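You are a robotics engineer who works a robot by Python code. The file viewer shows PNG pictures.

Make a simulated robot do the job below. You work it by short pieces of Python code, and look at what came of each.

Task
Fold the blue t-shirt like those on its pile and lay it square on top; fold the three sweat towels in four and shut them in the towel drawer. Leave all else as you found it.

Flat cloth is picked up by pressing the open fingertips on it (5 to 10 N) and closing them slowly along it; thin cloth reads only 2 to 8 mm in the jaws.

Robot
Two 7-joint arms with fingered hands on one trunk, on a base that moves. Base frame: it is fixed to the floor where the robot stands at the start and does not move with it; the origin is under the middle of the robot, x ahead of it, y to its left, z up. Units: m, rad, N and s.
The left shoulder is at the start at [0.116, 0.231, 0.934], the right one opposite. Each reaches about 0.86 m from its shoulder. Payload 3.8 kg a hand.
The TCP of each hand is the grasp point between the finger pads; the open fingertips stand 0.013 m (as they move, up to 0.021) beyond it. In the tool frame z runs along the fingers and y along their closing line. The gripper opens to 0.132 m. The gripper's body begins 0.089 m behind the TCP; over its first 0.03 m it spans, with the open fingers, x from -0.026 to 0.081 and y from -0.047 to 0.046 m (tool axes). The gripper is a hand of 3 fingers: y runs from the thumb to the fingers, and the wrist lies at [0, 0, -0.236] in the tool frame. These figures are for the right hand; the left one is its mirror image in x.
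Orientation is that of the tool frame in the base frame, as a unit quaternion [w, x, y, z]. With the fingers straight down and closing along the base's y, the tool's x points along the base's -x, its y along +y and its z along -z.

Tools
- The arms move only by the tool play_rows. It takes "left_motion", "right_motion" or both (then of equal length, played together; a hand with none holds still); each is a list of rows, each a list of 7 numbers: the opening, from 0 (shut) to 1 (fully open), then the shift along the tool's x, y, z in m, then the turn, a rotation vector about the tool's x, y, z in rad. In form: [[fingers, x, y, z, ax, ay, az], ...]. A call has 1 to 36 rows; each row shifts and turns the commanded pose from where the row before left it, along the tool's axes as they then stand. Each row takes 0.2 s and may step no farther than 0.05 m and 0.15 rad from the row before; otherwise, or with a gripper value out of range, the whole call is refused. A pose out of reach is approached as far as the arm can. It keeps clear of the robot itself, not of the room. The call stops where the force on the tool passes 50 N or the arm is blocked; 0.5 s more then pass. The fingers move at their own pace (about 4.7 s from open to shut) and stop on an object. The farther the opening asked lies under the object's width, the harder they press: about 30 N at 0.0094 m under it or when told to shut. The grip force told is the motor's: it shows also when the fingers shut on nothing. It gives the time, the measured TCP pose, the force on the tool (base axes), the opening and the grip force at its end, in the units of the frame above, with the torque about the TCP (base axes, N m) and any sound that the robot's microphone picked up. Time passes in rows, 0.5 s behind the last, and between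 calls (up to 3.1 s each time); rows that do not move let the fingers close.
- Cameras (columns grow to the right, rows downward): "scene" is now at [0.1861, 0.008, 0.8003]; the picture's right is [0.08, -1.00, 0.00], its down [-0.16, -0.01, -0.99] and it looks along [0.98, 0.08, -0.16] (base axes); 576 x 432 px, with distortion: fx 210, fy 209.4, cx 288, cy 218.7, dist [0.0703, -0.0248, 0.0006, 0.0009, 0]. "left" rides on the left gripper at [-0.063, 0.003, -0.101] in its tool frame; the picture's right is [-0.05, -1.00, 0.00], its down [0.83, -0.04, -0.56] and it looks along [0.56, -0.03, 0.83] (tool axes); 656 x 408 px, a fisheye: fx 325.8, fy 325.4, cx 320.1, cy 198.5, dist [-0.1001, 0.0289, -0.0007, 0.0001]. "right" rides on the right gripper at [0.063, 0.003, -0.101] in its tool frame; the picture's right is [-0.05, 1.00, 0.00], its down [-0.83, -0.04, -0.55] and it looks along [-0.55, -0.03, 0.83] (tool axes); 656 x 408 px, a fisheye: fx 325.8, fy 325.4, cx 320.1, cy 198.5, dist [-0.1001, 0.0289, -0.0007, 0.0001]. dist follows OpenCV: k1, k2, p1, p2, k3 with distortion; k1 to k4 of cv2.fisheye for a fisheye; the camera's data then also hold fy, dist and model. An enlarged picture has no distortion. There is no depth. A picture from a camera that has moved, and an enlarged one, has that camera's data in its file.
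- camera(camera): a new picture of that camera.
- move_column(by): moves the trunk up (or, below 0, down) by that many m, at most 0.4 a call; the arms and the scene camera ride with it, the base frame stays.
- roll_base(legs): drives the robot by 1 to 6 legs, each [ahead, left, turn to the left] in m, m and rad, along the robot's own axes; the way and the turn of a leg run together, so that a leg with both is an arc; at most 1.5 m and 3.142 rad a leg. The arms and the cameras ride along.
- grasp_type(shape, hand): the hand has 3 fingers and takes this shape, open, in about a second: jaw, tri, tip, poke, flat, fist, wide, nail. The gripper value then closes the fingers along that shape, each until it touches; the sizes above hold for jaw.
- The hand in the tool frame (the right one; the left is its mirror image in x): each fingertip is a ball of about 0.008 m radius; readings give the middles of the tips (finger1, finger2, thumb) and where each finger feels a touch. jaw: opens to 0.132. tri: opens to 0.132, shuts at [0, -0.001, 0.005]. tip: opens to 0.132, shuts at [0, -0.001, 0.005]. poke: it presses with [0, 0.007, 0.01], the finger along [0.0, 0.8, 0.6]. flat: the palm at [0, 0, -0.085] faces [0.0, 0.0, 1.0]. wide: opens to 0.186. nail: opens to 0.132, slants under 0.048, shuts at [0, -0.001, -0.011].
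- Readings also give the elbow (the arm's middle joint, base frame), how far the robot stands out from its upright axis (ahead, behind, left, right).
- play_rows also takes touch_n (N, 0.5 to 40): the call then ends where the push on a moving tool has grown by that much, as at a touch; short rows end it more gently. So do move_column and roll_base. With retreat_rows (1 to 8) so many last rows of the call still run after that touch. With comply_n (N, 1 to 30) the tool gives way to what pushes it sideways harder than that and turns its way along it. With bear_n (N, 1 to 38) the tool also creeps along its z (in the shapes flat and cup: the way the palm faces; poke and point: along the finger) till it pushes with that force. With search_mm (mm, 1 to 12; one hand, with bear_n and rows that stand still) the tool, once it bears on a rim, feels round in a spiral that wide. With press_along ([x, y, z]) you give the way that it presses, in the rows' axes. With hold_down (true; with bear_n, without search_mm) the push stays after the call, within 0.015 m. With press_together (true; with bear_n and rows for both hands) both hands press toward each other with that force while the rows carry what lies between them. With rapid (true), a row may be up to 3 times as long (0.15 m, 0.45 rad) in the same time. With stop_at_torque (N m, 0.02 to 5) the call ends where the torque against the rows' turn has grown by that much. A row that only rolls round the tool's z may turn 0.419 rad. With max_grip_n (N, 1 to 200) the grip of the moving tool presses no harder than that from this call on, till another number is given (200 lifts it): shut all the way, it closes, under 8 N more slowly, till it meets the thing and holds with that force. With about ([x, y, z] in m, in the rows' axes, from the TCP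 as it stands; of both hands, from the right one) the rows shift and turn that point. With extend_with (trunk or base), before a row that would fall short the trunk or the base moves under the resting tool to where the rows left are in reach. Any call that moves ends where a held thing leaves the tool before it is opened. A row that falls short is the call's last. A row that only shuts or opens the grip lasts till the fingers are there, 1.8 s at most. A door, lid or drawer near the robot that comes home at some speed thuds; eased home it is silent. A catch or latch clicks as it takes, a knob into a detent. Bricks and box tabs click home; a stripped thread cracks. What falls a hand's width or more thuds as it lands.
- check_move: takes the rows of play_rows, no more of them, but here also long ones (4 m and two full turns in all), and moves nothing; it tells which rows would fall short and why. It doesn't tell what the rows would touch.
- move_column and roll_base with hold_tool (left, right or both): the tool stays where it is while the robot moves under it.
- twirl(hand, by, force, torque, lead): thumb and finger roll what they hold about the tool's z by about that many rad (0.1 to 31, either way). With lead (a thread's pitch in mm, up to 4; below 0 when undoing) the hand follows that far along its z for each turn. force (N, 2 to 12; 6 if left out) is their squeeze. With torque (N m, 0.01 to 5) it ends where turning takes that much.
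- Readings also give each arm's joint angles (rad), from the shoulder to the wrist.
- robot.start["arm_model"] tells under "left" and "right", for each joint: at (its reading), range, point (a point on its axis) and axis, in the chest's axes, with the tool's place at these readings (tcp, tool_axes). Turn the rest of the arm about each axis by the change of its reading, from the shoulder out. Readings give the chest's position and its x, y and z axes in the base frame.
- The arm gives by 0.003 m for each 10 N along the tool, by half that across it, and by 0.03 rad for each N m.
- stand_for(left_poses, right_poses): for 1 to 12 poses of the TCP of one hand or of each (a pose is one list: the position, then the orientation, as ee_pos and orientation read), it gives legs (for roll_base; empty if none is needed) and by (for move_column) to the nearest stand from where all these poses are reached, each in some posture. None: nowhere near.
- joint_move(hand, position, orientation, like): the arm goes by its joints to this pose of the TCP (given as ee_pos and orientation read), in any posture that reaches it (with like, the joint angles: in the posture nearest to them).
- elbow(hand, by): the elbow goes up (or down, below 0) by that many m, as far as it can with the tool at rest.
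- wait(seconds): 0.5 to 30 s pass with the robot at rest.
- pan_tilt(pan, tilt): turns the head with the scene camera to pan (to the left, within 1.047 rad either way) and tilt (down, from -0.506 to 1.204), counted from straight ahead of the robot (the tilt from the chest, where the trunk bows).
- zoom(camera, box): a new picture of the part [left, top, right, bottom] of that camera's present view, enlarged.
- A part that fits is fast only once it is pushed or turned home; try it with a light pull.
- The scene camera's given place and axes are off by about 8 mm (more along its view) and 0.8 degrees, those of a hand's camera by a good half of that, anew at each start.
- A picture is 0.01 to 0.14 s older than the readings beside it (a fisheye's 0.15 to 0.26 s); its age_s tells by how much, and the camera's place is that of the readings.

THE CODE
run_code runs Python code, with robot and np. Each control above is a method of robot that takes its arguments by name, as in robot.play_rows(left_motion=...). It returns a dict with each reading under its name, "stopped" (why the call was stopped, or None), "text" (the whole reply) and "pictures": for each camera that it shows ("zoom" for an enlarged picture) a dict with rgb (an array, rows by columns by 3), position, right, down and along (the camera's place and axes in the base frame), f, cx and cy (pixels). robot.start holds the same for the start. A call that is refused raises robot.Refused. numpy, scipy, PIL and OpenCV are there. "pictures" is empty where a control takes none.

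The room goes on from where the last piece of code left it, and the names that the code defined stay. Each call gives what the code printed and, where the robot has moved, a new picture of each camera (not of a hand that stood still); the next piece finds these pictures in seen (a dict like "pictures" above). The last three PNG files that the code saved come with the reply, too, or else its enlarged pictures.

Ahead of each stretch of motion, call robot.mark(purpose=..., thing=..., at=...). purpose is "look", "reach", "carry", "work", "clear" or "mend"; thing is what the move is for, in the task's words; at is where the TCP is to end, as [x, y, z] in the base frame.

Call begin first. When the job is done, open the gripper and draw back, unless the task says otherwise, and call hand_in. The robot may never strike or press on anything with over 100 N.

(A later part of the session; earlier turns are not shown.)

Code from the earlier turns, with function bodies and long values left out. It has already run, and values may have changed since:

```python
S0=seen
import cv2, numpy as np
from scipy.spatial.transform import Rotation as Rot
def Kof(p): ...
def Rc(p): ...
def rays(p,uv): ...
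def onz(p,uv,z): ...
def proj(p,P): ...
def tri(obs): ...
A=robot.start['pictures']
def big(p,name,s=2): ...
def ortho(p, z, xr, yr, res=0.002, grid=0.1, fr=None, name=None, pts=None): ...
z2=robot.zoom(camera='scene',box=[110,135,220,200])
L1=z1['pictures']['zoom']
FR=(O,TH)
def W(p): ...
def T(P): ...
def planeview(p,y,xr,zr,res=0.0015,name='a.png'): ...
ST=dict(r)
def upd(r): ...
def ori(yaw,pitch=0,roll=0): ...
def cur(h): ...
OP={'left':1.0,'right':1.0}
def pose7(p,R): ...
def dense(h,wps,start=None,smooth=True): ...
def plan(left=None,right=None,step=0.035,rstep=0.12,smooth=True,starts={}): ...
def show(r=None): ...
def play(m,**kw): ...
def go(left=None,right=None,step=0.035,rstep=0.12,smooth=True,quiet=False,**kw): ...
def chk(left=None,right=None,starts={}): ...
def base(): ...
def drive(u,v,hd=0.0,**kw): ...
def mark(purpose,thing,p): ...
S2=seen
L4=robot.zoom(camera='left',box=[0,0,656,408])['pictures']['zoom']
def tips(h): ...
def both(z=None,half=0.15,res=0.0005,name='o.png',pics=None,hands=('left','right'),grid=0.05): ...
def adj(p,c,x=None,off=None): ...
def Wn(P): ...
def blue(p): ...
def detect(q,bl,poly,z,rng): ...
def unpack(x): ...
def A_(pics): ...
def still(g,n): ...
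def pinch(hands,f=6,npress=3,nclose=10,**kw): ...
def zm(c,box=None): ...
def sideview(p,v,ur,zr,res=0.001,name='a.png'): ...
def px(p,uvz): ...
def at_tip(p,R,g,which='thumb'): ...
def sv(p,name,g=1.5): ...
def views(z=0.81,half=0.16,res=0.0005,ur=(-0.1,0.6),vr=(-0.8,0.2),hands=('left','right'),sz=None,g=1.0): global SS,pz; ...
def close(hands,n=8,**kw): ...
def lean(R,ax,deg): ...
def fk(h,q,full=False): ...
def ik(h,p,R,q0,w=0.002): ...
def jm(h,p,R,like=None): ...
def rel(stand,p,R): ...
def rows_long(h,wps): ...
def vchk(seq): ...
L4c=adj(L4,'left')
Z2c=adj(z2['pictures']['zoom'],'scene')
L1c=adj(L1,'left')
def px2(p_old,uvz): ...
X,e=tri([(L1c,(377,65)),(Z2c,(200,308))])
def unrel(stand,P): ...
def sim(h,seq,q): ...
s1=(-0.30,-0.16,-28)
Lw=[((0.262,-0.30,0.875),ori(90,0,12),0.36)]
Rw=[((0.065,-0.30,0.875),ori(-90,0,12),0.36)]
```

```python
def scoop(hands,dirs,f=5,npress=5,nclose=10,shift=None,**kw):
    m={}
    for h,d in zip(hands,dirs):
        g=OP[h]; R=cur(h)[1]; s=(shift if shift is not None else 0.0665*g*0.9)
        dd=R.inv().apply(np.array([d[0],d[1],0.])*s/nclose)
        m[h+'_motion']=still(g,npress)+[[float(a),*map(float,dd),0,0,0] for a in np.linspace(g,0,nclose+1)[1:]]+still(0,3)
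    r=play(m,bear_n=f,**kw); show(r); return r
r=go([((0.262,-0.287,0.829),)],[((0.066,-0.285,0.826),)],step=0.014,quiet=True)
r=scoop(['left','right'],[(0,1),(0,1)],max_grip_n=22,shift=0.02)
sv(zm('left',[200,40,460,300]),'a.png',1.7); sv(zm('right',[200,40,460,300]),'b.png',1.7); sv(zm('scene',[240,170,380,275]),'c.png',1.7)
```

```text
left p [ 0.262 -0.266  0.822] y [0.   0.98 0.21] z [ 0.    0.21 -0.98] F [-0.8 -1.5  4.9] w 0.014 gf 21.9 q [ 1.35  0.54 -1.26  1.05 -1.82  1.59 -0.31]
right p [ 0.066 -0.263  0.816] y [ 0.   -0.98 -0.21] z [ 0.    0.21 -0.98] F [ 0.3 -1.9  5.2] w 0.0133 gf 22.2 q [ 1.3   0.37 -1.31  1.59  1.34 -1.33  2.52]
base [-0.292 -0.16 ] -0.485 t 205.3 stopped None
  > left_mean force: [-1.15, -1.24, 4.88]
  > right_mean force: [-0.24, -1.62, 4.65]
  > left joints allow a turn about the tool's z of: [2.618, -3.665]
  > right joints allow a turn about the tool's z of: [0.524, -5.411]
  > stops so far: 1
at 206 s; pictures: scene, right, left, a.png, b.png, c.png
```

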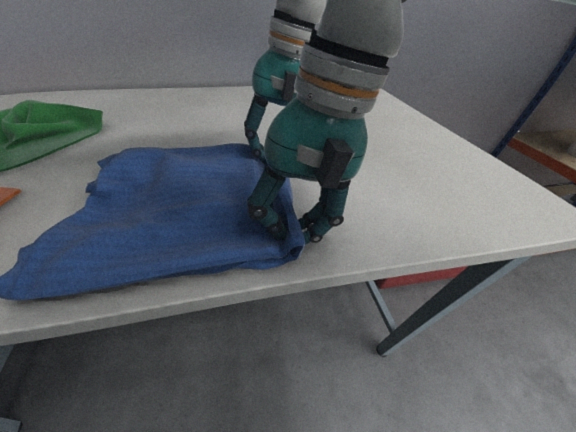

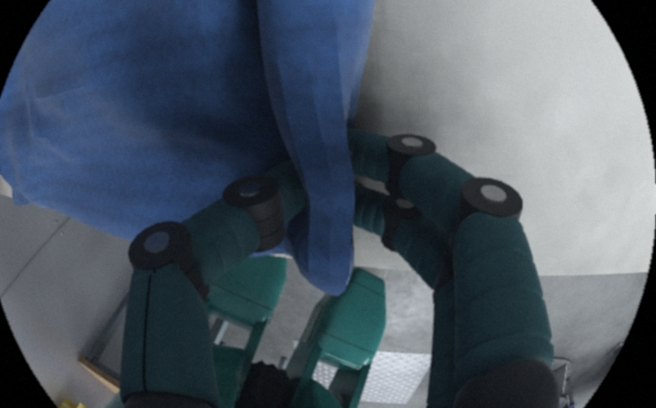

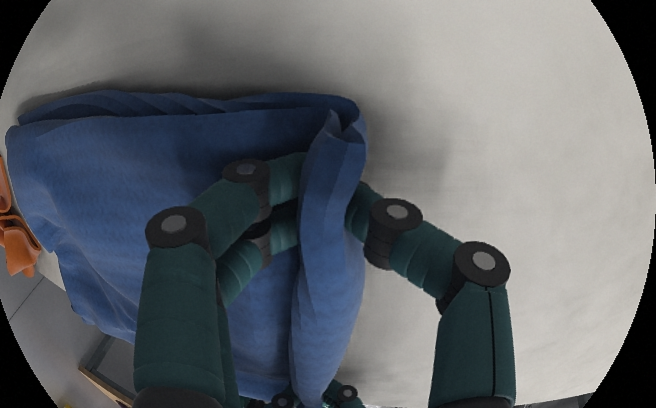

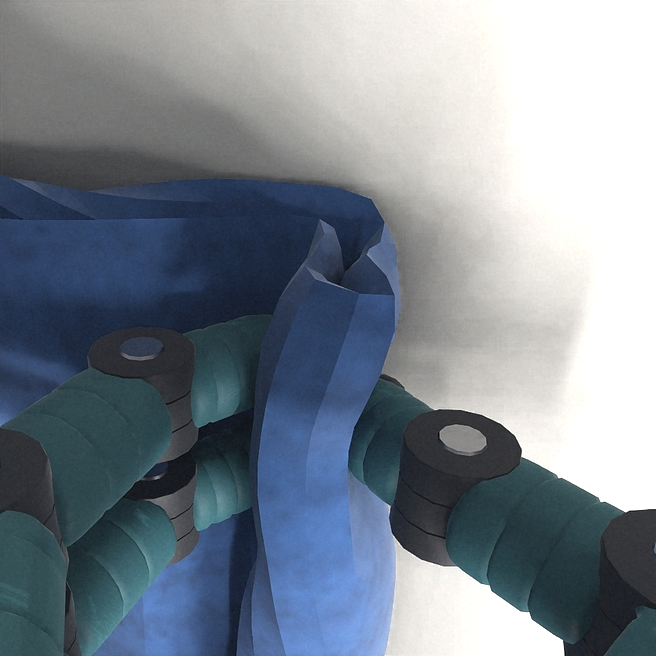

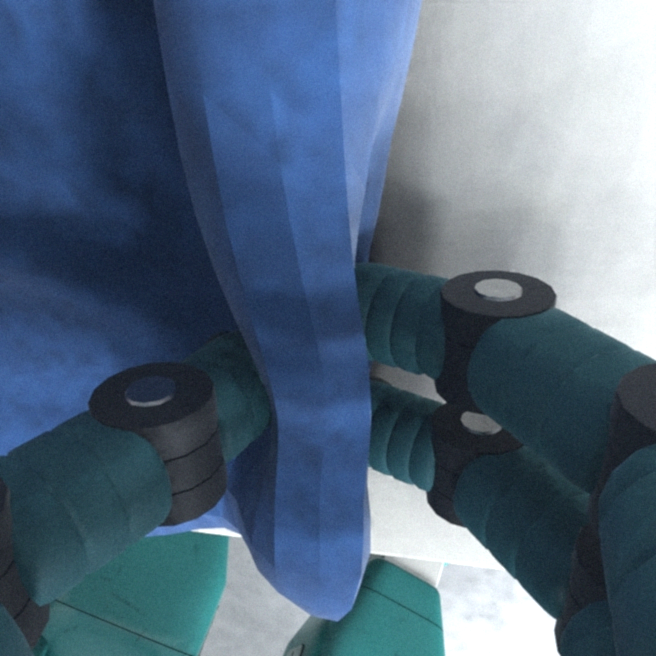

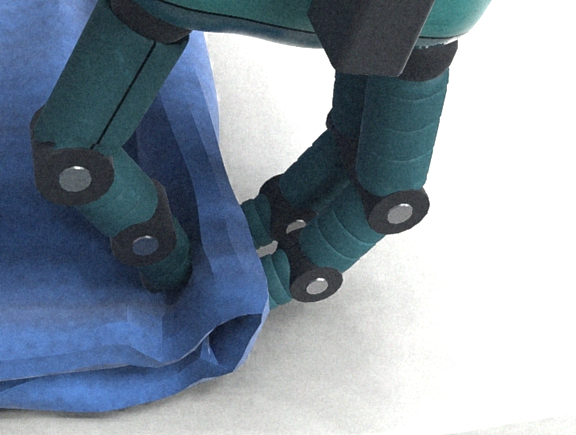

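```python
mark('carry','blue t-shirt',(0.075,0.615,0.865))
def two(pts,uL=0.262,uR=0.066):
    return [((uL,v,z+0.002),ori(90,0,rl)) for v,z,rl in pts],[((uR,v+0.002,z-0.002),ori(-90,0,rl)) for v,z,rl in pts]
Lw,Rw=two([(-0.255,0.87,8),(-0.205,0.98,-10),(-0.19,1.09,-30),(-0.215,1.19,-48)])
m=plan(Lw,Rw,0.025,0.08); t=robot.check_move(**m)['text']; print(t.split('\n')[0])
if 'every row' in t:
    r=play(m); show(r)
    r=upd(robot.pan_tilt(pan=0.3,tilt=0.3))
```

```text
every row is in reach
left p [ 0.263 -0.214  1.19 ] y [-0.    0.67 -0.74] z [-0.   -0.74 -0.67] F [-1.1 -0.1 -0.3] w 0.0125 gf 22.0 q [ 1.23  1.33 -0.54  1.68 -1.16  1.27 -0.39]
right p [ 0.065 -0.212  1.187] y [-0.   -0.67  0.74] z [ 0.   -0.74 -0.67] F [ 1.3  0.1 -1.1] w 0.0113 gf 22.1 q [ 2.63 -0.12 -1.74  0.96  2.09 -2.01  2.39]
base [-0.292 -0.16 ] -0.483 t 209.3 stopped None
  > left joints allow a turn about the tool's z of: [2.618, -3.491]
  > right joints allow a turn about the tool's z of: [0.873, -5.411]
  > stops so far: 1
at 211 s; pictures: scene, right, left
```

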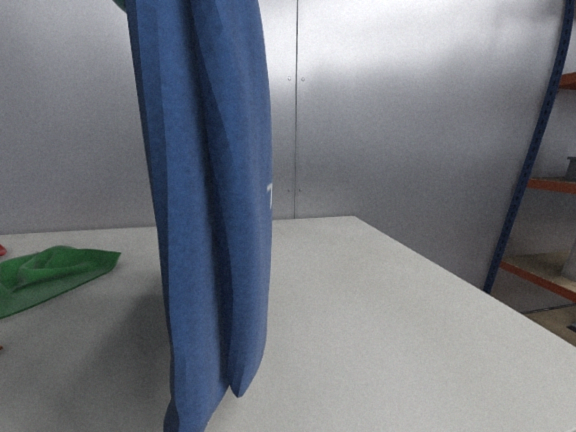

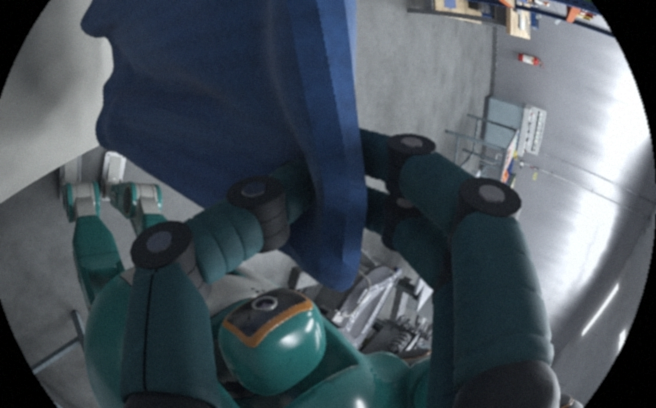

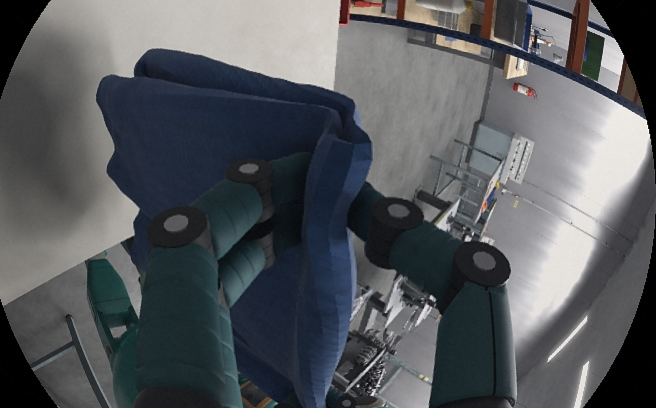

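```python
s2=(-0.315,0.105,22)
print(ST['stands out'],unrel(s2,T(ST['left_elbow'])),[np.round(unrel(s2,x),2) for x in fk('left',ST['left_joint angles'],True)[2]])
vl,vr=0.613,0.417
pts=[(0.335,1.19,60),(0.31,1.10,58),(0.19,0.96,50),(0.075,0.868,40)]
for rl in(0,12):
    L=[(s2,(u,vl,z),ori(180,p,rl)) for u,z,p in pts]; R=[(s2,(u,vr,z),ori(0,p,rl)) for u,z,p in pts]
    sim('left',L,[1.46,0.73,-0.96,0.99,-1.86,0.77,0.11]); sim('right',R,ST['right_joint angles'])
    print(vchk([(a[0],a[1:],b[1:]) for a,b in zip(L,R)]))
```

```text
[0.55, 0.28, 0.58, 0.32] [-0.3104  0.6495  1.2118] [array([-0.37,  0.27,  1.18]), array([-0.38,  0.33,  1.19]), array([-0.37,  0.43,  1.19]), array([-0.31,  0.65,  1.21]), array([-0.22,  0.66,  1.26]), array([-0.05,  0.61,  1.35]), array([-0.02,  0.58,  1.31])]
left [ 1.57  0.83 -0.85  0.84 -1.73  0.85 -0.09] err 0.000 0.00 elbow [-0.15  0.56  1.22]
left [ 1.38  0.91 -0.88  1.08 -1.81  0.75  0.04] err 0.000 0.00 elbow [-0.18  0.59  1.17]
left [ 1.03  1.15 -0.9   1.54 -1.97  0.67  0.3 ] err 0.000 0.00 elbow [-0.29  0.64  1.13]
left [ 0.8   1.33 -0.94  1.78 -2.03  0.64  0.39] err 0.000 0.00 elbow [-0.36  0.65  1.13]
right [ 2.12 -0.1  -2.12  0.21  1.62 -1.16  1.23] err 0.002 0.01 elbow [-0.03  0.16  1.26]
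right [ 2.14 -0.03 -2.18  0.62  1.56 -1.11  1.59] err 0.000 0.00 elbow [-0.01  0.15  1.28]
right [ 2.15 -0.11 -2.19  1.01  1.53 -1.12  2.03] err 0.000 0.00 elbow [-0.03  0.16  1.27]
right [ 2.09 -0.23 -2.12  1.1   1.57 -1.12  2.2 ] err 0.000 0.00 elbow [-0.06  0.18  1.23]
right hand would fall short: row 1 (row 1: the arm is stretched; short by 0.013 m and 0.017 rad; another posture of the arm reaches the last pose; with extend_with the robot looks for a place from which the rows are in reach)
left [ 1.59  0.86 -0.95  0.95 -1.89  0.81 -0.04] err 0.000 0.00 elbow [-0.16  0.57  1.23]
left [ 1.41  0.93 -0.97  1.17 -2.02  0.73  0.13] err 0.000 0.00 elbow [-0.19  0.59  1.18]
left [ 1.05  1.15 -0.96  1.63 -2.27  0.74  0.45] err 0.000 0.00 elbow [-0.28  0.64  1.13]
left [ 0.82  1.31 -0.99  1.87 -2.39  0.77  0.6 ] err 0.000 0.00 elbow [-0.35  0.65  1.13]
right [ 2.23  0.09 -2.11  0.65  1.54 -1.04  1.65] err 0.000 0.00 elbow [-0.    0.13  1.32]
right [ 2.2   0.09 -2.17  0.88  1.45 -0.99  1.93] err 0.000 0.00 elbow [0.   0.13 1.31]
right [ 2.17 -0.01 -2.17  1.21  1.35 -1.01  2.36] err 0.000 0.00 elbow [-0.02  0.15  1.29]
right [ 2.11 -0.14 -2.12  1.32  1.34 -1.01  2.55] err 0.000 0.00 elbow [-0.04  0.17  1.25]
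every row is in reach
at 211 s; pictures: scene
```

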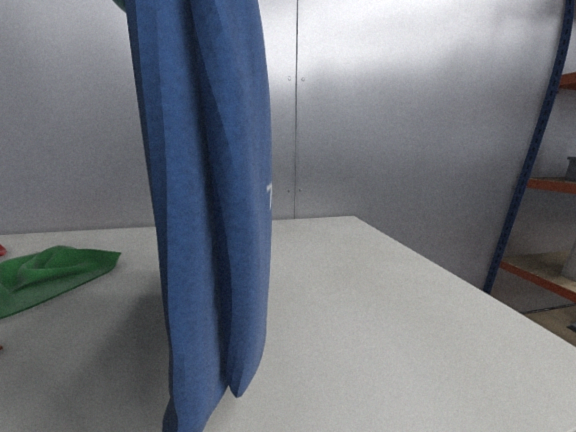

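```python
a0=adj(A['left'],'left'); a1=adj(S0['left'],'left'); a2=adj(S2['left'],'left')
for o in [[(a0,(96,57)),(a1,(158,37)),(a2,(94,192))],[(a0,(92,84)),(a1,(155,54))],[(a1,(45,79)),(a2,(26,260))],[(a1,(45,110)),(a2,(33,276))],[(a0,(96,57)),(a1,(158,37))],[(a0,(96,57)),(a1,(45,79))]]:
    X,e=tri(o); print(T(X),e)
print(T(onz(L1c,[(277,140),(270,220),(263,290)],0.0)))
print(T(onz(a2,[(143,100),(147,145)],0.0)))
```

```text
[-0.3072  0.699   0.5869] [array([-4.1,  5.9]), array([4.8, 1.5]), array([-2.6, -3.4])]
[-0.3608  0.7371  0.5336] [array([-0.2, -0.9]), array([0.2, 0.6])]
[-0.3217  0.7572  0.912 ] [array([-0.6, -0.7]), array([0.5, 0.2])]
[-0.3636  0.7424  0.9261] [array([-1. , -1.3]), array([0.8, 0.5])]
[-0.3188  0.7513  0.51  ] [array([0. , 0.1]), array([ 0. , -0.1])]
[ 0.0714 -0.3199  1.8801] [array([-10096., -10057.]), array([-10045., -10079.])]
[[ 0.1025  0.7585  0.    ]
 [-0.2678  0.7514  0.    ]
 [-0.7738  0.7487  0.    ]]
[[-0.2059  0.7944  0.    ]
 [-0.4314  0.8102  0.    ]]
at 211 s; pictures: none, as the robot has not moved
```

```python
s2=(-0.295,0.075,22)
L=[(s2,(u,vl,z),ori(180,p,14)) for u,z,p in pts]; R=[(s2,(u,vr,z),ori(0,p,14)) for u,z,p in pts]
sim('left',L,[1.46,0.73,-0.96,0.99,-1.86,0.77,0.11]); t=vchk([(a[0],a[1:],b[1:]) for a,b in zip(L,R)]); print(t)
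if 'every row' in t:
    r=drive(s2[0],s2[1],np.radians(s2[2])); print(T(ST['left_elbow']))
    r=upd(robot.pan_tilt(pan=0.15,tilt=0.6))
```

```text
left [ 1.55  0.93 -0.93  1.   -1.87  0.81 -0.09] err 0.000 0.00 elbow [-0.16  0.56  1.22]
left [ 1.37  1.   -0.96  1.2  -1.99  0.72  0.07] err 0.000 0.00 elbow [-0.19  0.58  1.18]
left [ 1.01  1.22 -0.93  1.64 -2.25  0.7   0.38] err 0.000 0.00 elbow [-0.29  0.62  1.14]
left [ 0.77  1.37 -0.96  1.87 -2.38  0.72  0.55] err 0.000 0.00 elbow [-0.36  0.62  1.14]
every row is in reach
left p [0.101 0.461 1.19 ] y [-0.52  0.43 -0.74] z [ 0.57 -0.48 -0.67] F [-0.5 -0.6 -0.2] w 0.0125 gf 21.6 q [ 1.23  1.33 -0.54  1.68 -1.16  1.27 -0.4 ]
right p [-0.027  0.312  1.187] y [ 0.51 -0.43  0.74] z [ 0.57 -0.48 -0.67] F [ 0.7  0.6 -1.1] w 0.0105 gf 22.0 q [ 2.63 -0.12 -1.74  0.95  2.09 -2.01  2.39]
base [-0.295  0.069] 0.383 t 213.8 stopped None
  > stops so far: 1
[-0.2953  0.6154  1.212 ]
at 215 s; pictures: scene, right, left
```

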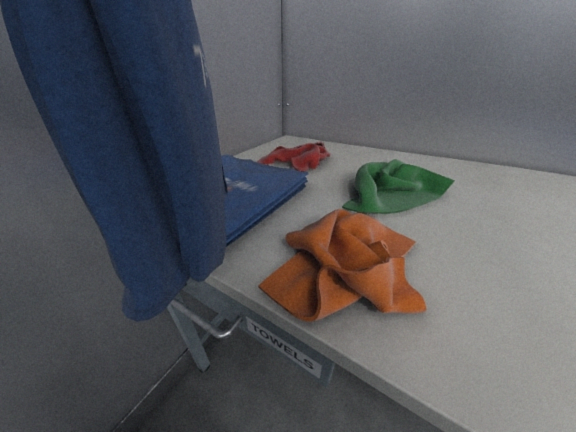

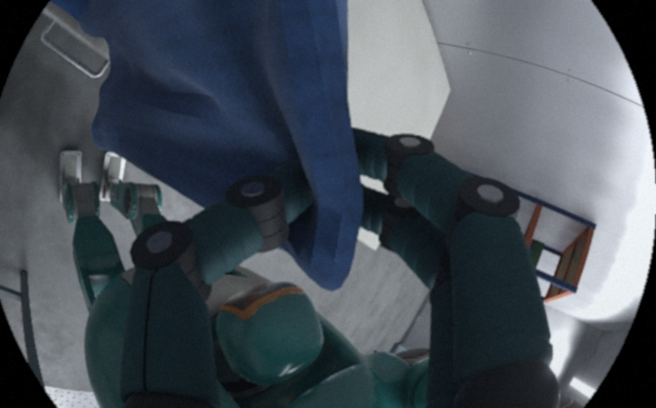

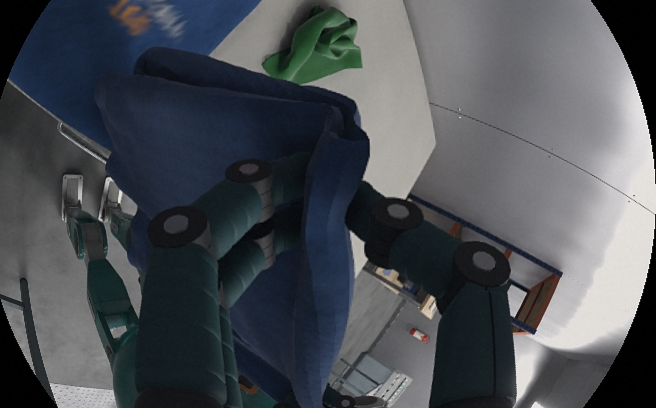

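```python
SS=A_(seen)
ortho(zm('left'),0.831,(-0.1,0.6),(0.1,0.8),res=0.001,grid=0.05,fr=FR,name='o1.png');
ortho(zm('scene',[200,130,330,250]),0.831,(-0.1,0.6),(0.1,0.8),res=0.001,grid=0.05,fr=FR,name='o2.png');
def pair(c,ang,z,pitch,ly=0,w=0.195):
    d=np.array([np.cos(np.radians(ang)),np.sin(np.radians(ang)),0])*w/2; c=np.array([c[0],c[1],z]); Z=Rot.from_euler('z',ang-90,degrees=True)
    return (c+d,Z*ori(180,pitch)*Rot.from_euler('y',-ly,degrees=True)),(c-d,Z*ori(0,pitch)*Rot.from_euler('y',ly,degrees=True))
a,b=pair((0.037,0.387),49.6,1.189,48); print(a[0],(a[1].inv()*cur('left')[1]).magnitude(),b[0],(b[1].inv()*cur('right')[1]).magnitude())
a,b=pair((0.3,0.5),90,1.189,60,8); print(a[1].as_matrix()[:,2],b[1].as_matrix()[:,2])
P=[pair((0.13,0.44),63,1.19,52,2),pair((0.23,0.485),77,1.19,56,5),pair((0.33,0.515),90,1.185,60,8)]
Q=[pair((0.31,0.515),90,1.12,58,8),pair((0.20,0.515),90,0.97,50,5),pair((0.075,0.515),90,0.868,42,0)]
m=plan([x[0] for x in P+Q],[x[1] for x in P+Q],0.045,0.14); print(len(m['left_motion']),robot.check_move(**m)['text'].split('\n')[0])
```

```text
[0.1002 0.4612 1.189 ] 0.011039289710071206 [-0.0262  0.3128  1.189 ] 0.0044224990210858664
[ 0.8576  0.1392 -0.4951] [ 0.8576  0.1392 -0.4951]
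21 every row is in reach
at 217 s; pictures: scene, o1.png, o2.png
```

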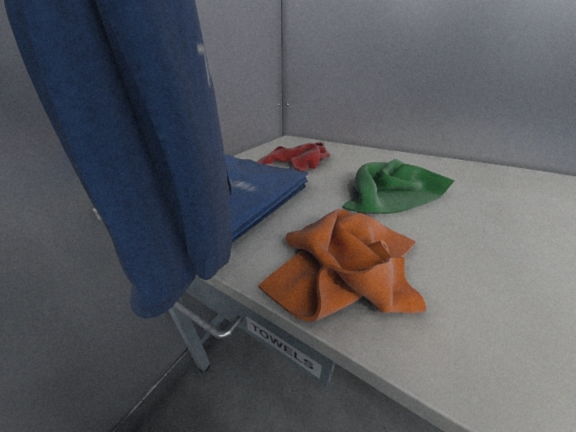

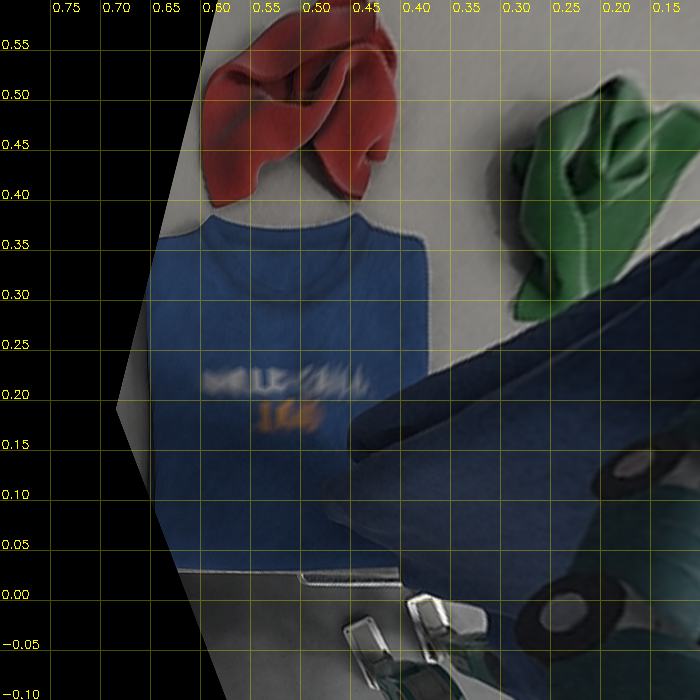

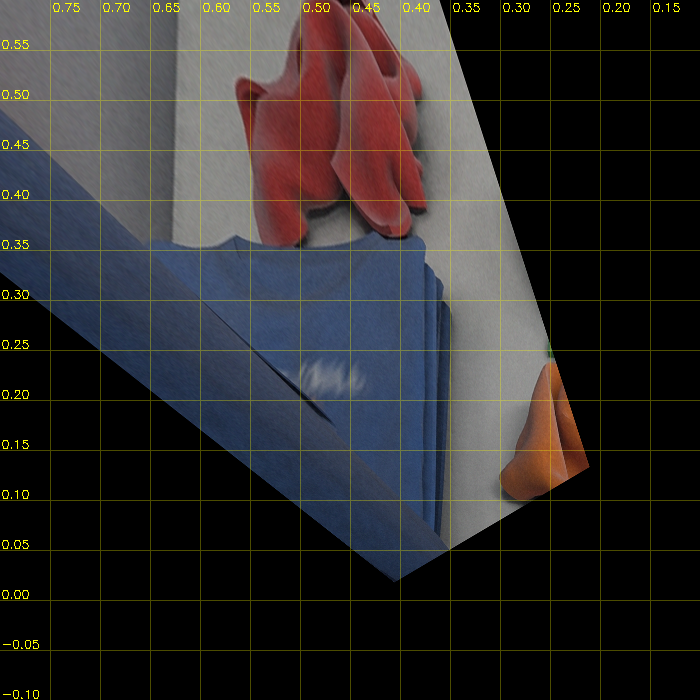

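```python
P=[pair((0.13,0.44),63,1.19,52,2),pair((0.23,0.483),77,1.19,56,5),pair((0.335,0.512),90,1.185,60,8)]
r=go([x[0] for x in P],[x[1] for x in P],step=0.022,rstep=0.07); print(T(ST['left_elbow']))
r=upd(robot.pan_tilt(pan=0.45,tilt=0.35))
```

```text
left p [0.335 0.61  1.186] y [-0.5   0.   -0.87] z [ 0.86  0.14 -0.49] F [ 0.3 -0.2 -0.3] w 0.0125 gf 22.1 q [ 1.52  0.88 -0.85  0.98 -1.95  0.85  0.11]
right p [0.334 0.415 1.186] y [0.5  0.   0.87] z [ 0.86  0.14 -0.49] F [-0.1  0.5 -1.3] w 0.0105 gf 21.6 q [ 2.16  0.   -1.96  0.48  1.44 -1.08  1.4 ]
base [-0.295  0.069] 0.383 t 220.9 stopped None
  > left joints allow a turn about the tool's z of: [3.142, -3.316]
  > right joints allow a turn about the tool's z of: [1.571, -4.363]
  > stops so far: 1
[-0.1522  0.5451  1.2131]
at 222 s; pictures: scene, right, left
```

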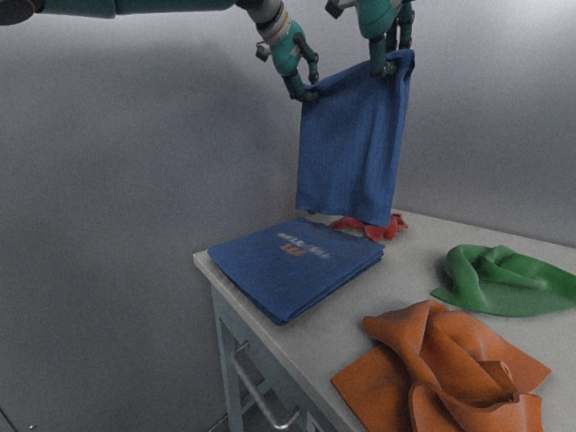

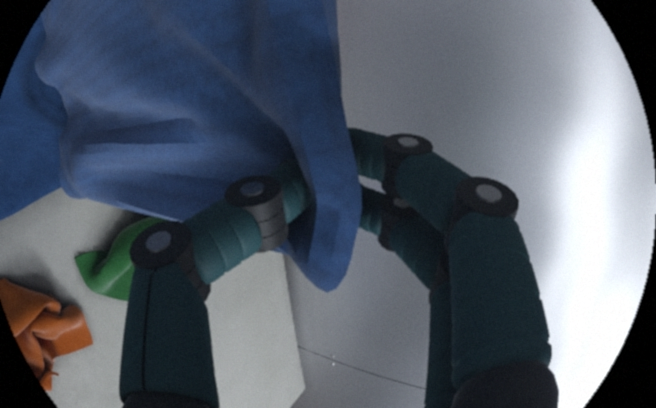

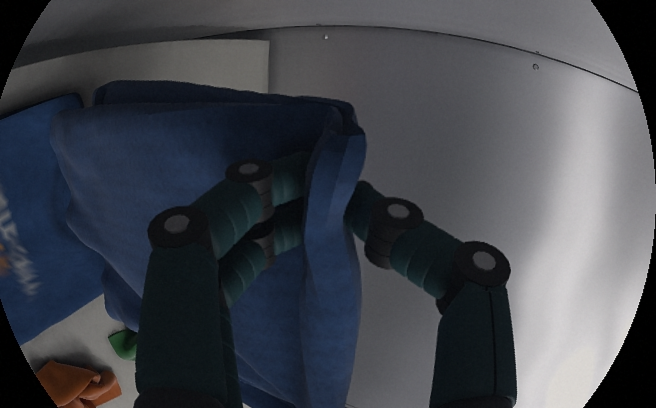

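```python
SS=A_(seen); sa=zm('scene',[270,160,420,272]); sv(sa,'a.png',1.8)
for a,h,b in[((390,226),'right',(63,192)),((296,207),'left',(52,130))]:
    X,e=tri([(SS['scene'],a),(SS[h],b)]); print(T(X),e)
```

```text
[0.3009 0.3658 0.9012] [array([-6.9,  0.7]), array([7.3, 7.8])]
[0.3045 0.6217 0.8836] [array([ 0.3, -0.1]), array([-0.7, -0.4])]
at 223 s; pictures: a.png
```

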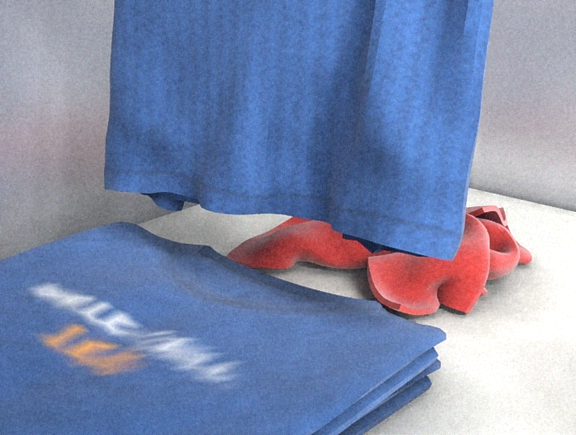

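```python
r=drive(-0.222,0.078,np.radians(22))
VC=0.522
P=[pair((0.405,VC),90,1.15,60,8),pair((0.388,VC),90,1.125,60,8),pair((0.335,VC),90,1.072,57,7),pair((0.275,VC),90,1.022,53,6)]
m=plan([x[0] for x in P],[x[1] for x in P],0.014,0.07); t=robot.check_move(**m)['text']; print(t.split('\n')[0])
if 'every row' in t:
    r=play(m); show(r); print(T(ST['left_elbow']))
    r=upd(robot.pan_tilt(pan=0.45,tilt=0.5))
    sv(zm('scene',[200,100,440,280]),'a.png',1.7)
```

```text
left p [0.407 0.618 1.187] y [-0.5   0.01 -0.87] z [ 0.86  0.14 -0.49] F [-0.   0.1  0. ] w 0.0125 gf 21.8 q [ 1.52  0.88 -0.85  0.98 -1.95  0.85  0.11]
right p [0.406 0.423 1.187] y [ 0.5  -0.    0.87] z [ 0.86  0.14 -0.49] F [-0.1  0.3 -0.9] w 0.0105 gf 21.7 q [ 2.17  0.01 -1.96  0.48  1.44 -1.08  1.4 ]
base [-0.22   0.081] 0.385 t 224.8 stopped None
  > stops so far: 1
every row is in reach
left p [0.276 0.619 1.021] y [-0.6  0.  -0.8] z [ 0.79  0.1  -0.6 ] F [ 0.3 -0.1  0.2] w 0.0125 gf 21.8 q [ 1.06  1.21 -0.84  1.59 -2.06  0.75  0.39]
right p [0.276 0.425 1.022] y [ 0.6 -0.   0.8] z [ 0.79  0.11 -0.6 ] F [ 0.2  0.6 -0.4] w 0.0105 gf 21.9 q [ 2.17 -0.03 -2.01  1.04  1.36 -1.18  2.  ]
base [-0.22   0.081] 0.385 t 228.6 stopped None
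  > left joints allow a turn about the tool's z of: [4.887, -3.491]
  > right joints allow a turn about the tool's z of: [1.047, -4.887]
  > stops so far: 1
[-0.2098  0.6195  1.1511]
at 230 s; pictures: scene, right, left, a.png
```

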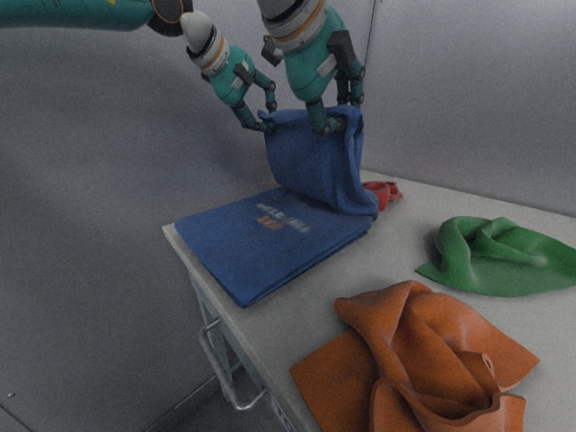

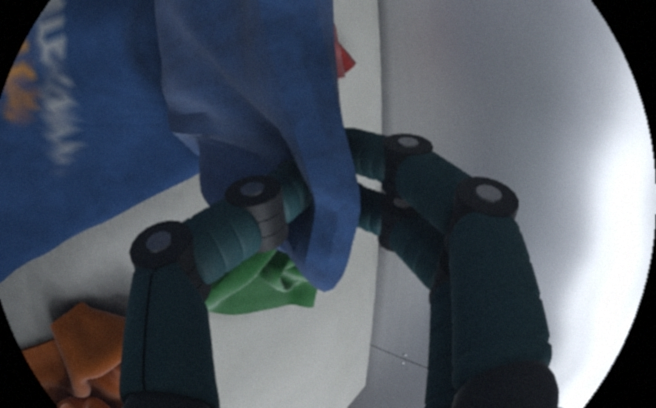

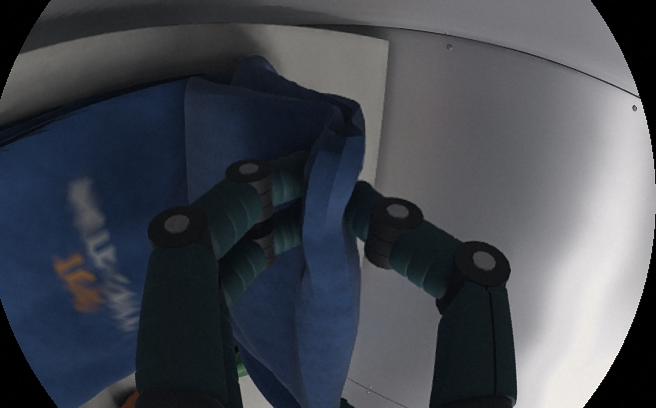

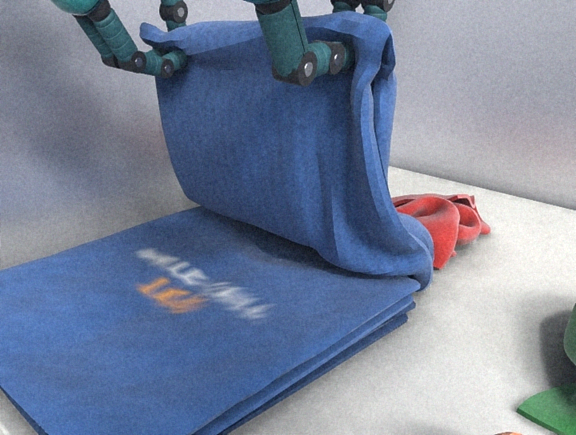

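```python
r=drive(-0.297,0.078,np.radians(22))
VC=0.518
P=[pair((0.135,VC),90,0.945,48,3),pair((0.082,VC),90,0.872,42,0)]
m=plan([x[0] for x in P],[x[1] for x in P],0.014,0.07); t=robot.check_move(**m)['text']; print(t.split('\n')[0])
if 'every row' in t:
    r=play(m); show(r); print(T(ST['left_elbow']))
    sv(zm('scene',[120,110,400,320]),'a.png',1.7)
    ortho(zm('left'),0.85,(-0.1,0.5),(0.2,0.8),res=0.001,grid=0.05,fr=FR,name='o1.png');
    ortho(zm('right'),0.85,(-0.1,0.5),(0.2,0.8),res=0.001,grid=0.05,fr=FR,name='o2.png');
```

```text
left p [0.201 0.615 1.02 ] y [-0.6  0.  -0.8] z [ 0.79  0.1  -0.6 ] F [ 0.2 -0.1  0. ] w 0.0125 gf 22.4 q [ 1.06  1.21 -0.84  1.59 -2.06  0.75  0.39]
right p [0.201 0.421 1.021] y [ 0.6 -0.   0.8] z [ 0.79  0.1  -0.6 ] F [ 0.3  0.7 -0.5] w 0.0105 gf 22.1 q [ 2.17 -0.03 -2.01  1.04  1.36 -1.18  2.  ]
base [-0.3    0.074] 0.387 t 231.3 stopped None
  > stops so far: 1
every row is in reach
left p [0.081 0.615 0.872] y [-0.74 -0.   -0.67] z [ 0.67 -0.   -0.74] F [ 0.9 -0.   0.4] w 0.0113 gf 22.0 q [ 0.75  1.36 -0.89  1.71 -1.9   0.57  0.23]
right p [0.081 0.42  0.872] y [0.74 0.   0.67] z [ 0.67  0.01 -0.74] F [ 0.9  0.7 -0.2] w 0.0101 gf 22.1 q [ 1.96 -0.3  -1.99  0.89  1.42 -1.27  2.1 ]
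base [-0.3    0.074] 0.387 t 234.7 stopped None
  > left joints allow a turn about the tool's z of: [4.538, -3.84]
  > right joints allow a turn about the tool's z of: [0.873, -5.061]
  > stops so far: 1
[-0.3642  0.6245  1.133 ]
at 235 s; pictures: scene, right, left, a.png, o1.png, o2.png
```

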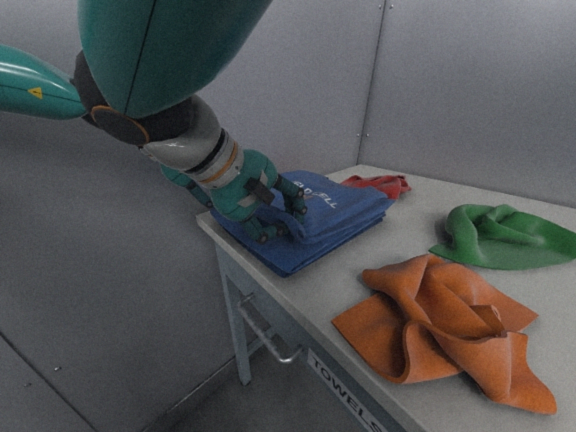

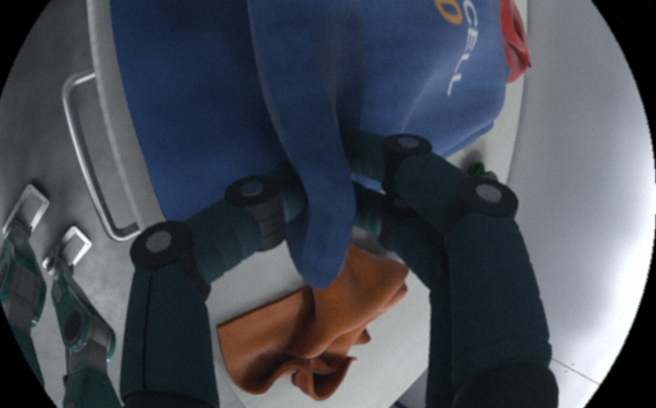

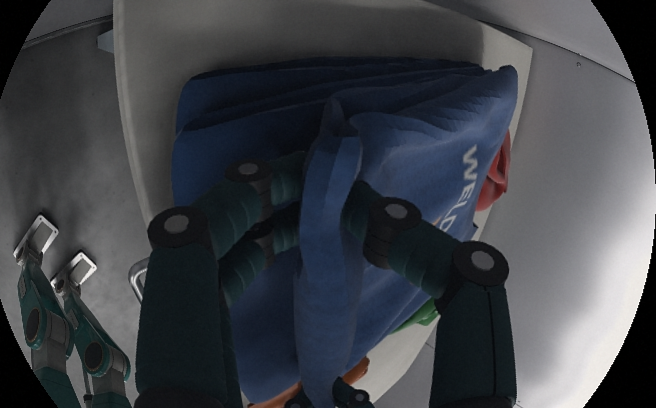

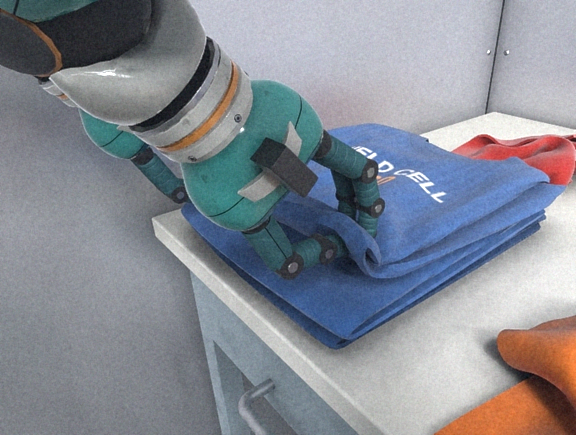

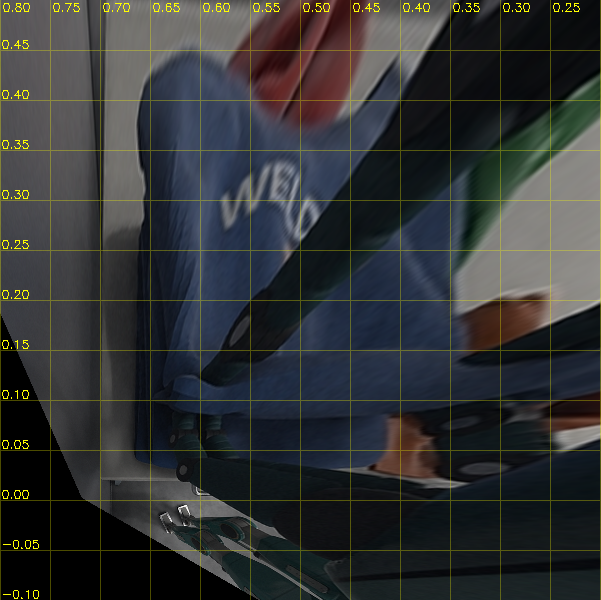

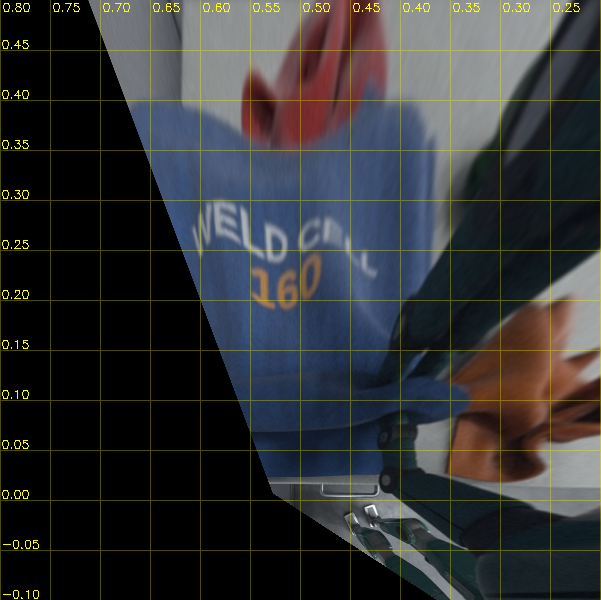

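```python
VC=0.516
P=[pair((0.068,VC),90,0.865,42,0)]
r=go([x[0] for x in P],[x[1] for x in P],step=0.006,quiet=True)
mark('clear','blue t-shirt',(-0.03,0.613,0.90))
P=[pair((0.058,VC),90,0.866,40,0)]
r=go([x[0]+(0.28,) for x in P],[x[1]+(0.28,) for x in P],step=0.002,quiet=True)
P=[pair((0.02,VC),90,0.862,30,0),pair((-0.005,VC),90,0.868,22,0),pair((-0.01,VC-0.02),90,0.93,15,0)]
m=plan([x[0] for x in P],[x[1] for x in P],0.014,0.07); t=robot.check_move(**m)['text']; print(t.split('\n')[0])
if 'every row' in t:
    r=play(m); show(r); print(T(ST['left_elbow']))
```

```text
every row is in reach
left p [-0.011  0.594  0.926] y [-0.97 -0.   -0.25] z [ 0.25  0.   -0.97] F [0.3 0.2 0. ] w 0.0367 gf 0.2 q [ 0.97  1.5  -0.92  1.87 -1.63  1.18  0.24]
right p [-0.01   0.399  0.931] y [ 0.97 -0.    0.25] z [ 0.25 -0.01 -0.97] F [ 0.2  0.1 -0.2] w 0.0386 gf 0.0 q [ 2.03 -0.04 -1.66  1.18  1.71 -1.31  1.99]
base [-0.3    0.074] 0.387 t 241.5 stopped None
  > left joints allow a turn about the tool's z of: [3.142, -2.793]
  > right joints allow a turn about the tool's z of: [1.047, -4.887]
  > stops so far: 1
[-0.3653  0.6286  1.1962]
at 241 s; pictures: scene, right, left
```

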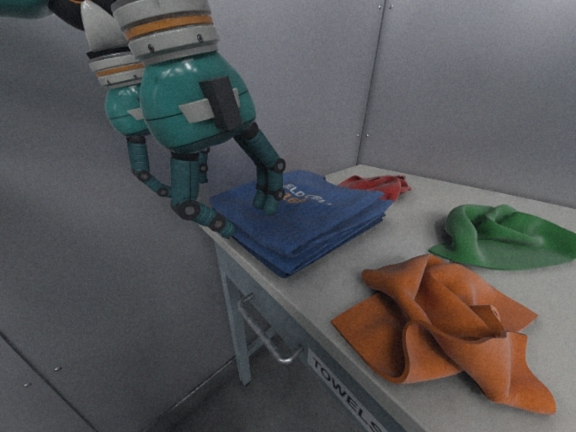

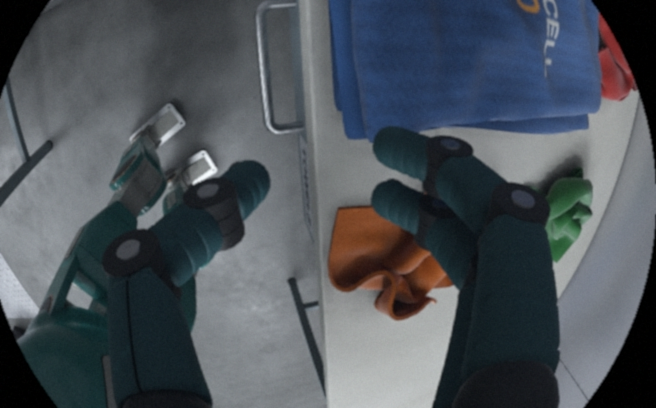

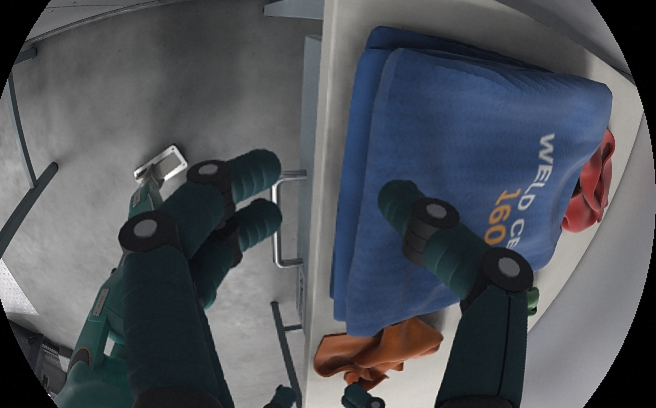

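```python
lz=zm('left'); rz=zm('right'); sa=zm('scene',[195,140,415,305]); sv(sa,'a.png',1.8)
def g_(p,g=1.6):
    q=dict(p); q['rgb']=np.clip(p['rgb']*g,0,255).astype(np.uint8); return q
ortho(g_(lz),0.845,(-0.1,0.5),(0.2,0.8),res=0.0008,grid=0.05,fr=FR,name='o1.png');
ortho(g_(rz),0.845,(-0.1,0.5),(0.2,0.8),res=0.0008,grid=0.05,fr=FR,name='o2.png');
```

```text
at 241 s; pictures: a.png, o1.png, o2.png
```

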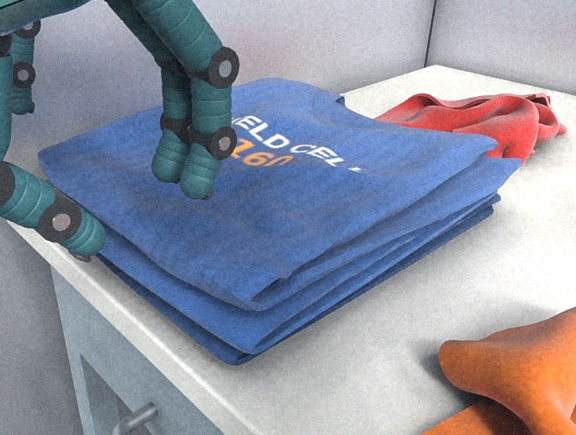

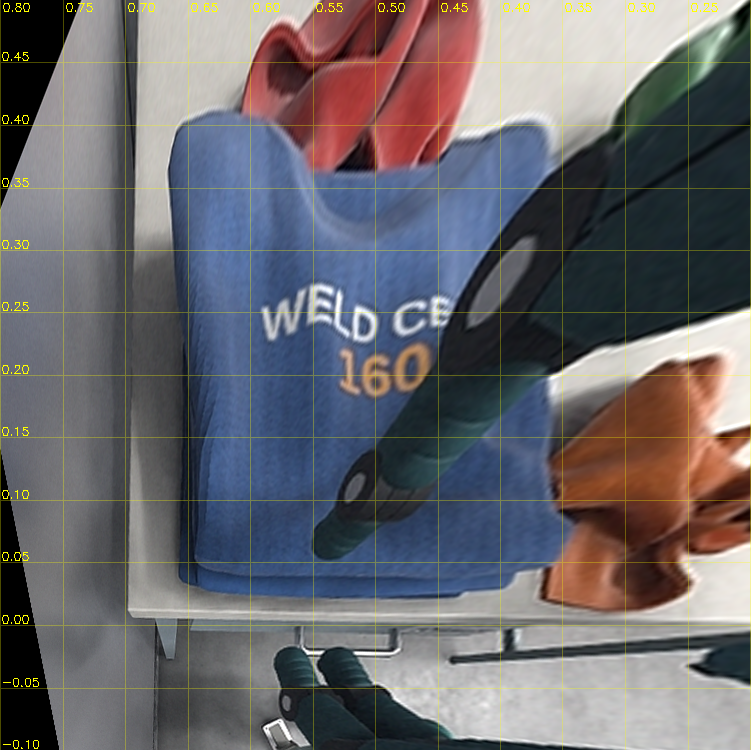

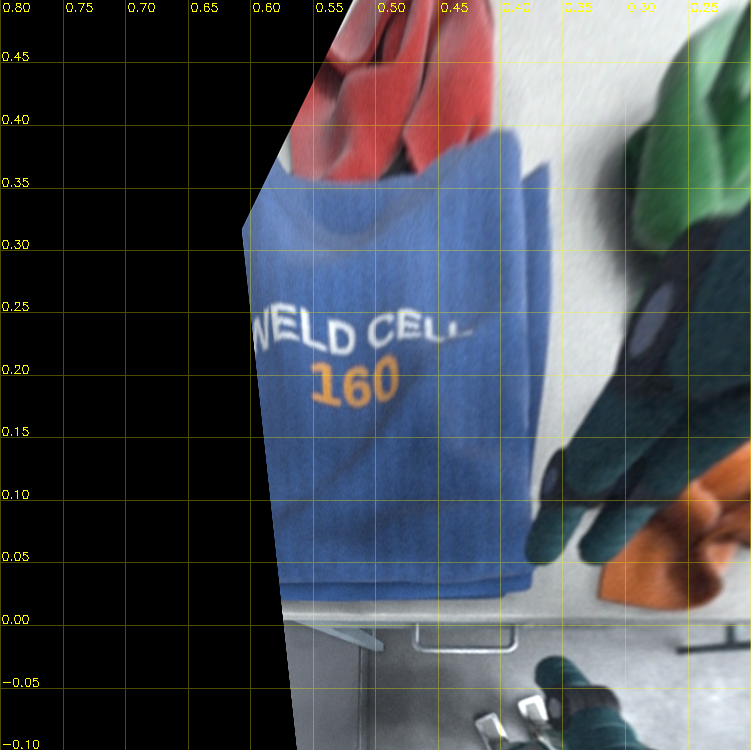

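```python
so=zm('scene',[325,240,565,420]); sg=zm('scene',[420,180,576,297]); ro=zm('right',[310,180,480,330])
sv(so,'a.png',1.7); sv(sg,'b.png',1.7); sv(ro,'c.png',1.5)
```

```text
at 241 s; pictures: a.png, b.png, c.png
```

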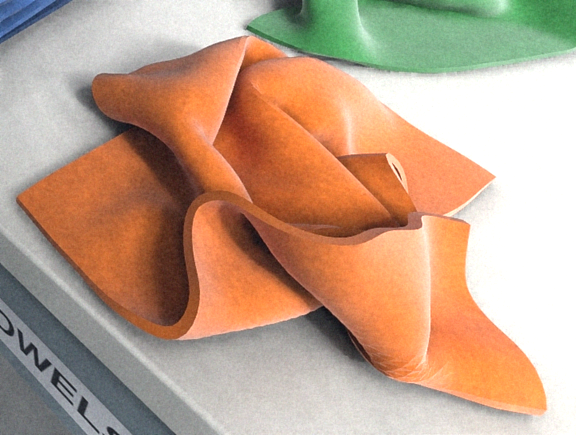

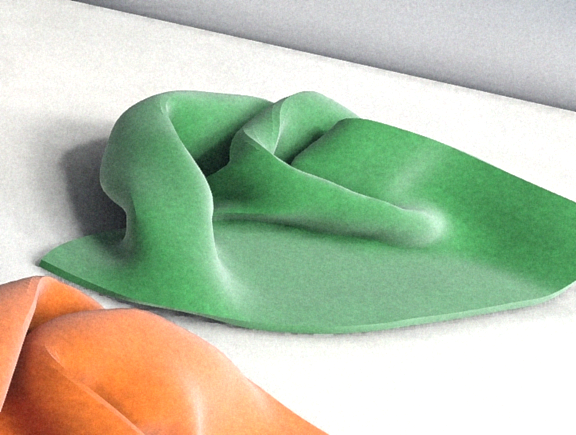

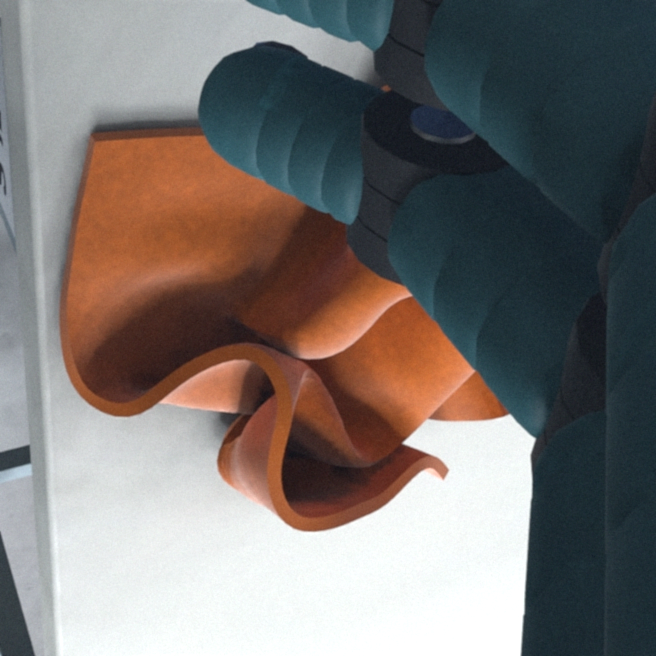

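```python
print([np.round(T(onz(so,[uv],0.806))[0],3) for uv in[(18,200),(545,413),(495,178),(385,375),(130,128),(165,335)]])
mark('reach','orange sweat towel',(0.045,0.285,0.88))
Lw=[((0.01,0.45,0.93),ori(160,8),0.24),((0.045,0.285,0.885),ori(135),0.24)]; Rw=[((0.03,0.22,0.94),ori(-45,8),0.24),((0.095,0.115,0.905),ori(-95),0.24)]
m=plan(Lw,Rw); t=robot.check_move(**m)['text']; print(t.split('\n')[0])
if 'every row' in t:
    r=play(m); show(r)
    r=upd(robot.pan_tilt(pan=0.0,tilt=0.75))
    views(z=0.806,g=1.3,half=0.14,res=0.0004,vr=(-0.3,0.6))
```

```text
[array([0.035, 0.292, 0.806]), array([0.111, 0.102, 0.806]), array([0.241, 0.121, 0.806]), array([0.081, 0.146, 0.806]), array([0.125, 0.275, 0.806]), array([0.03 , 0.211, 0.806])]
every row is in reach
left p [0.043 0.286 0.886] y [-0.71  0.71  0.  ] z [-0.01  0.   -1.  ] F [ 0.1 -0.1  0.2] w 0.0316 gf 0.0 q [ 1.33  0.7  -1.19  1.86 -1.78  1.59  0.23]
right p [0.094 0.116 0.903] y [-0.09 -1.   -0.  ] z [ 0.  0. -1.] F [-0.1  0.2 -0.2] w 0.0304 gf 0.0 q [ 2.4   0.51 -2.55  2.    2.4  -0.42  3.02]
base [-0.3    0.074] 0.387 t 244.9 stopped None
  > left joints allow a turn about the tool's z of: [3.142, -2.967]
  > right joints allow a turn about the tool's z of: [0.0, -6.283]
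  > stops so far: 1
at 246 s; pictures: scene, right, left, o1.png, o.png
```

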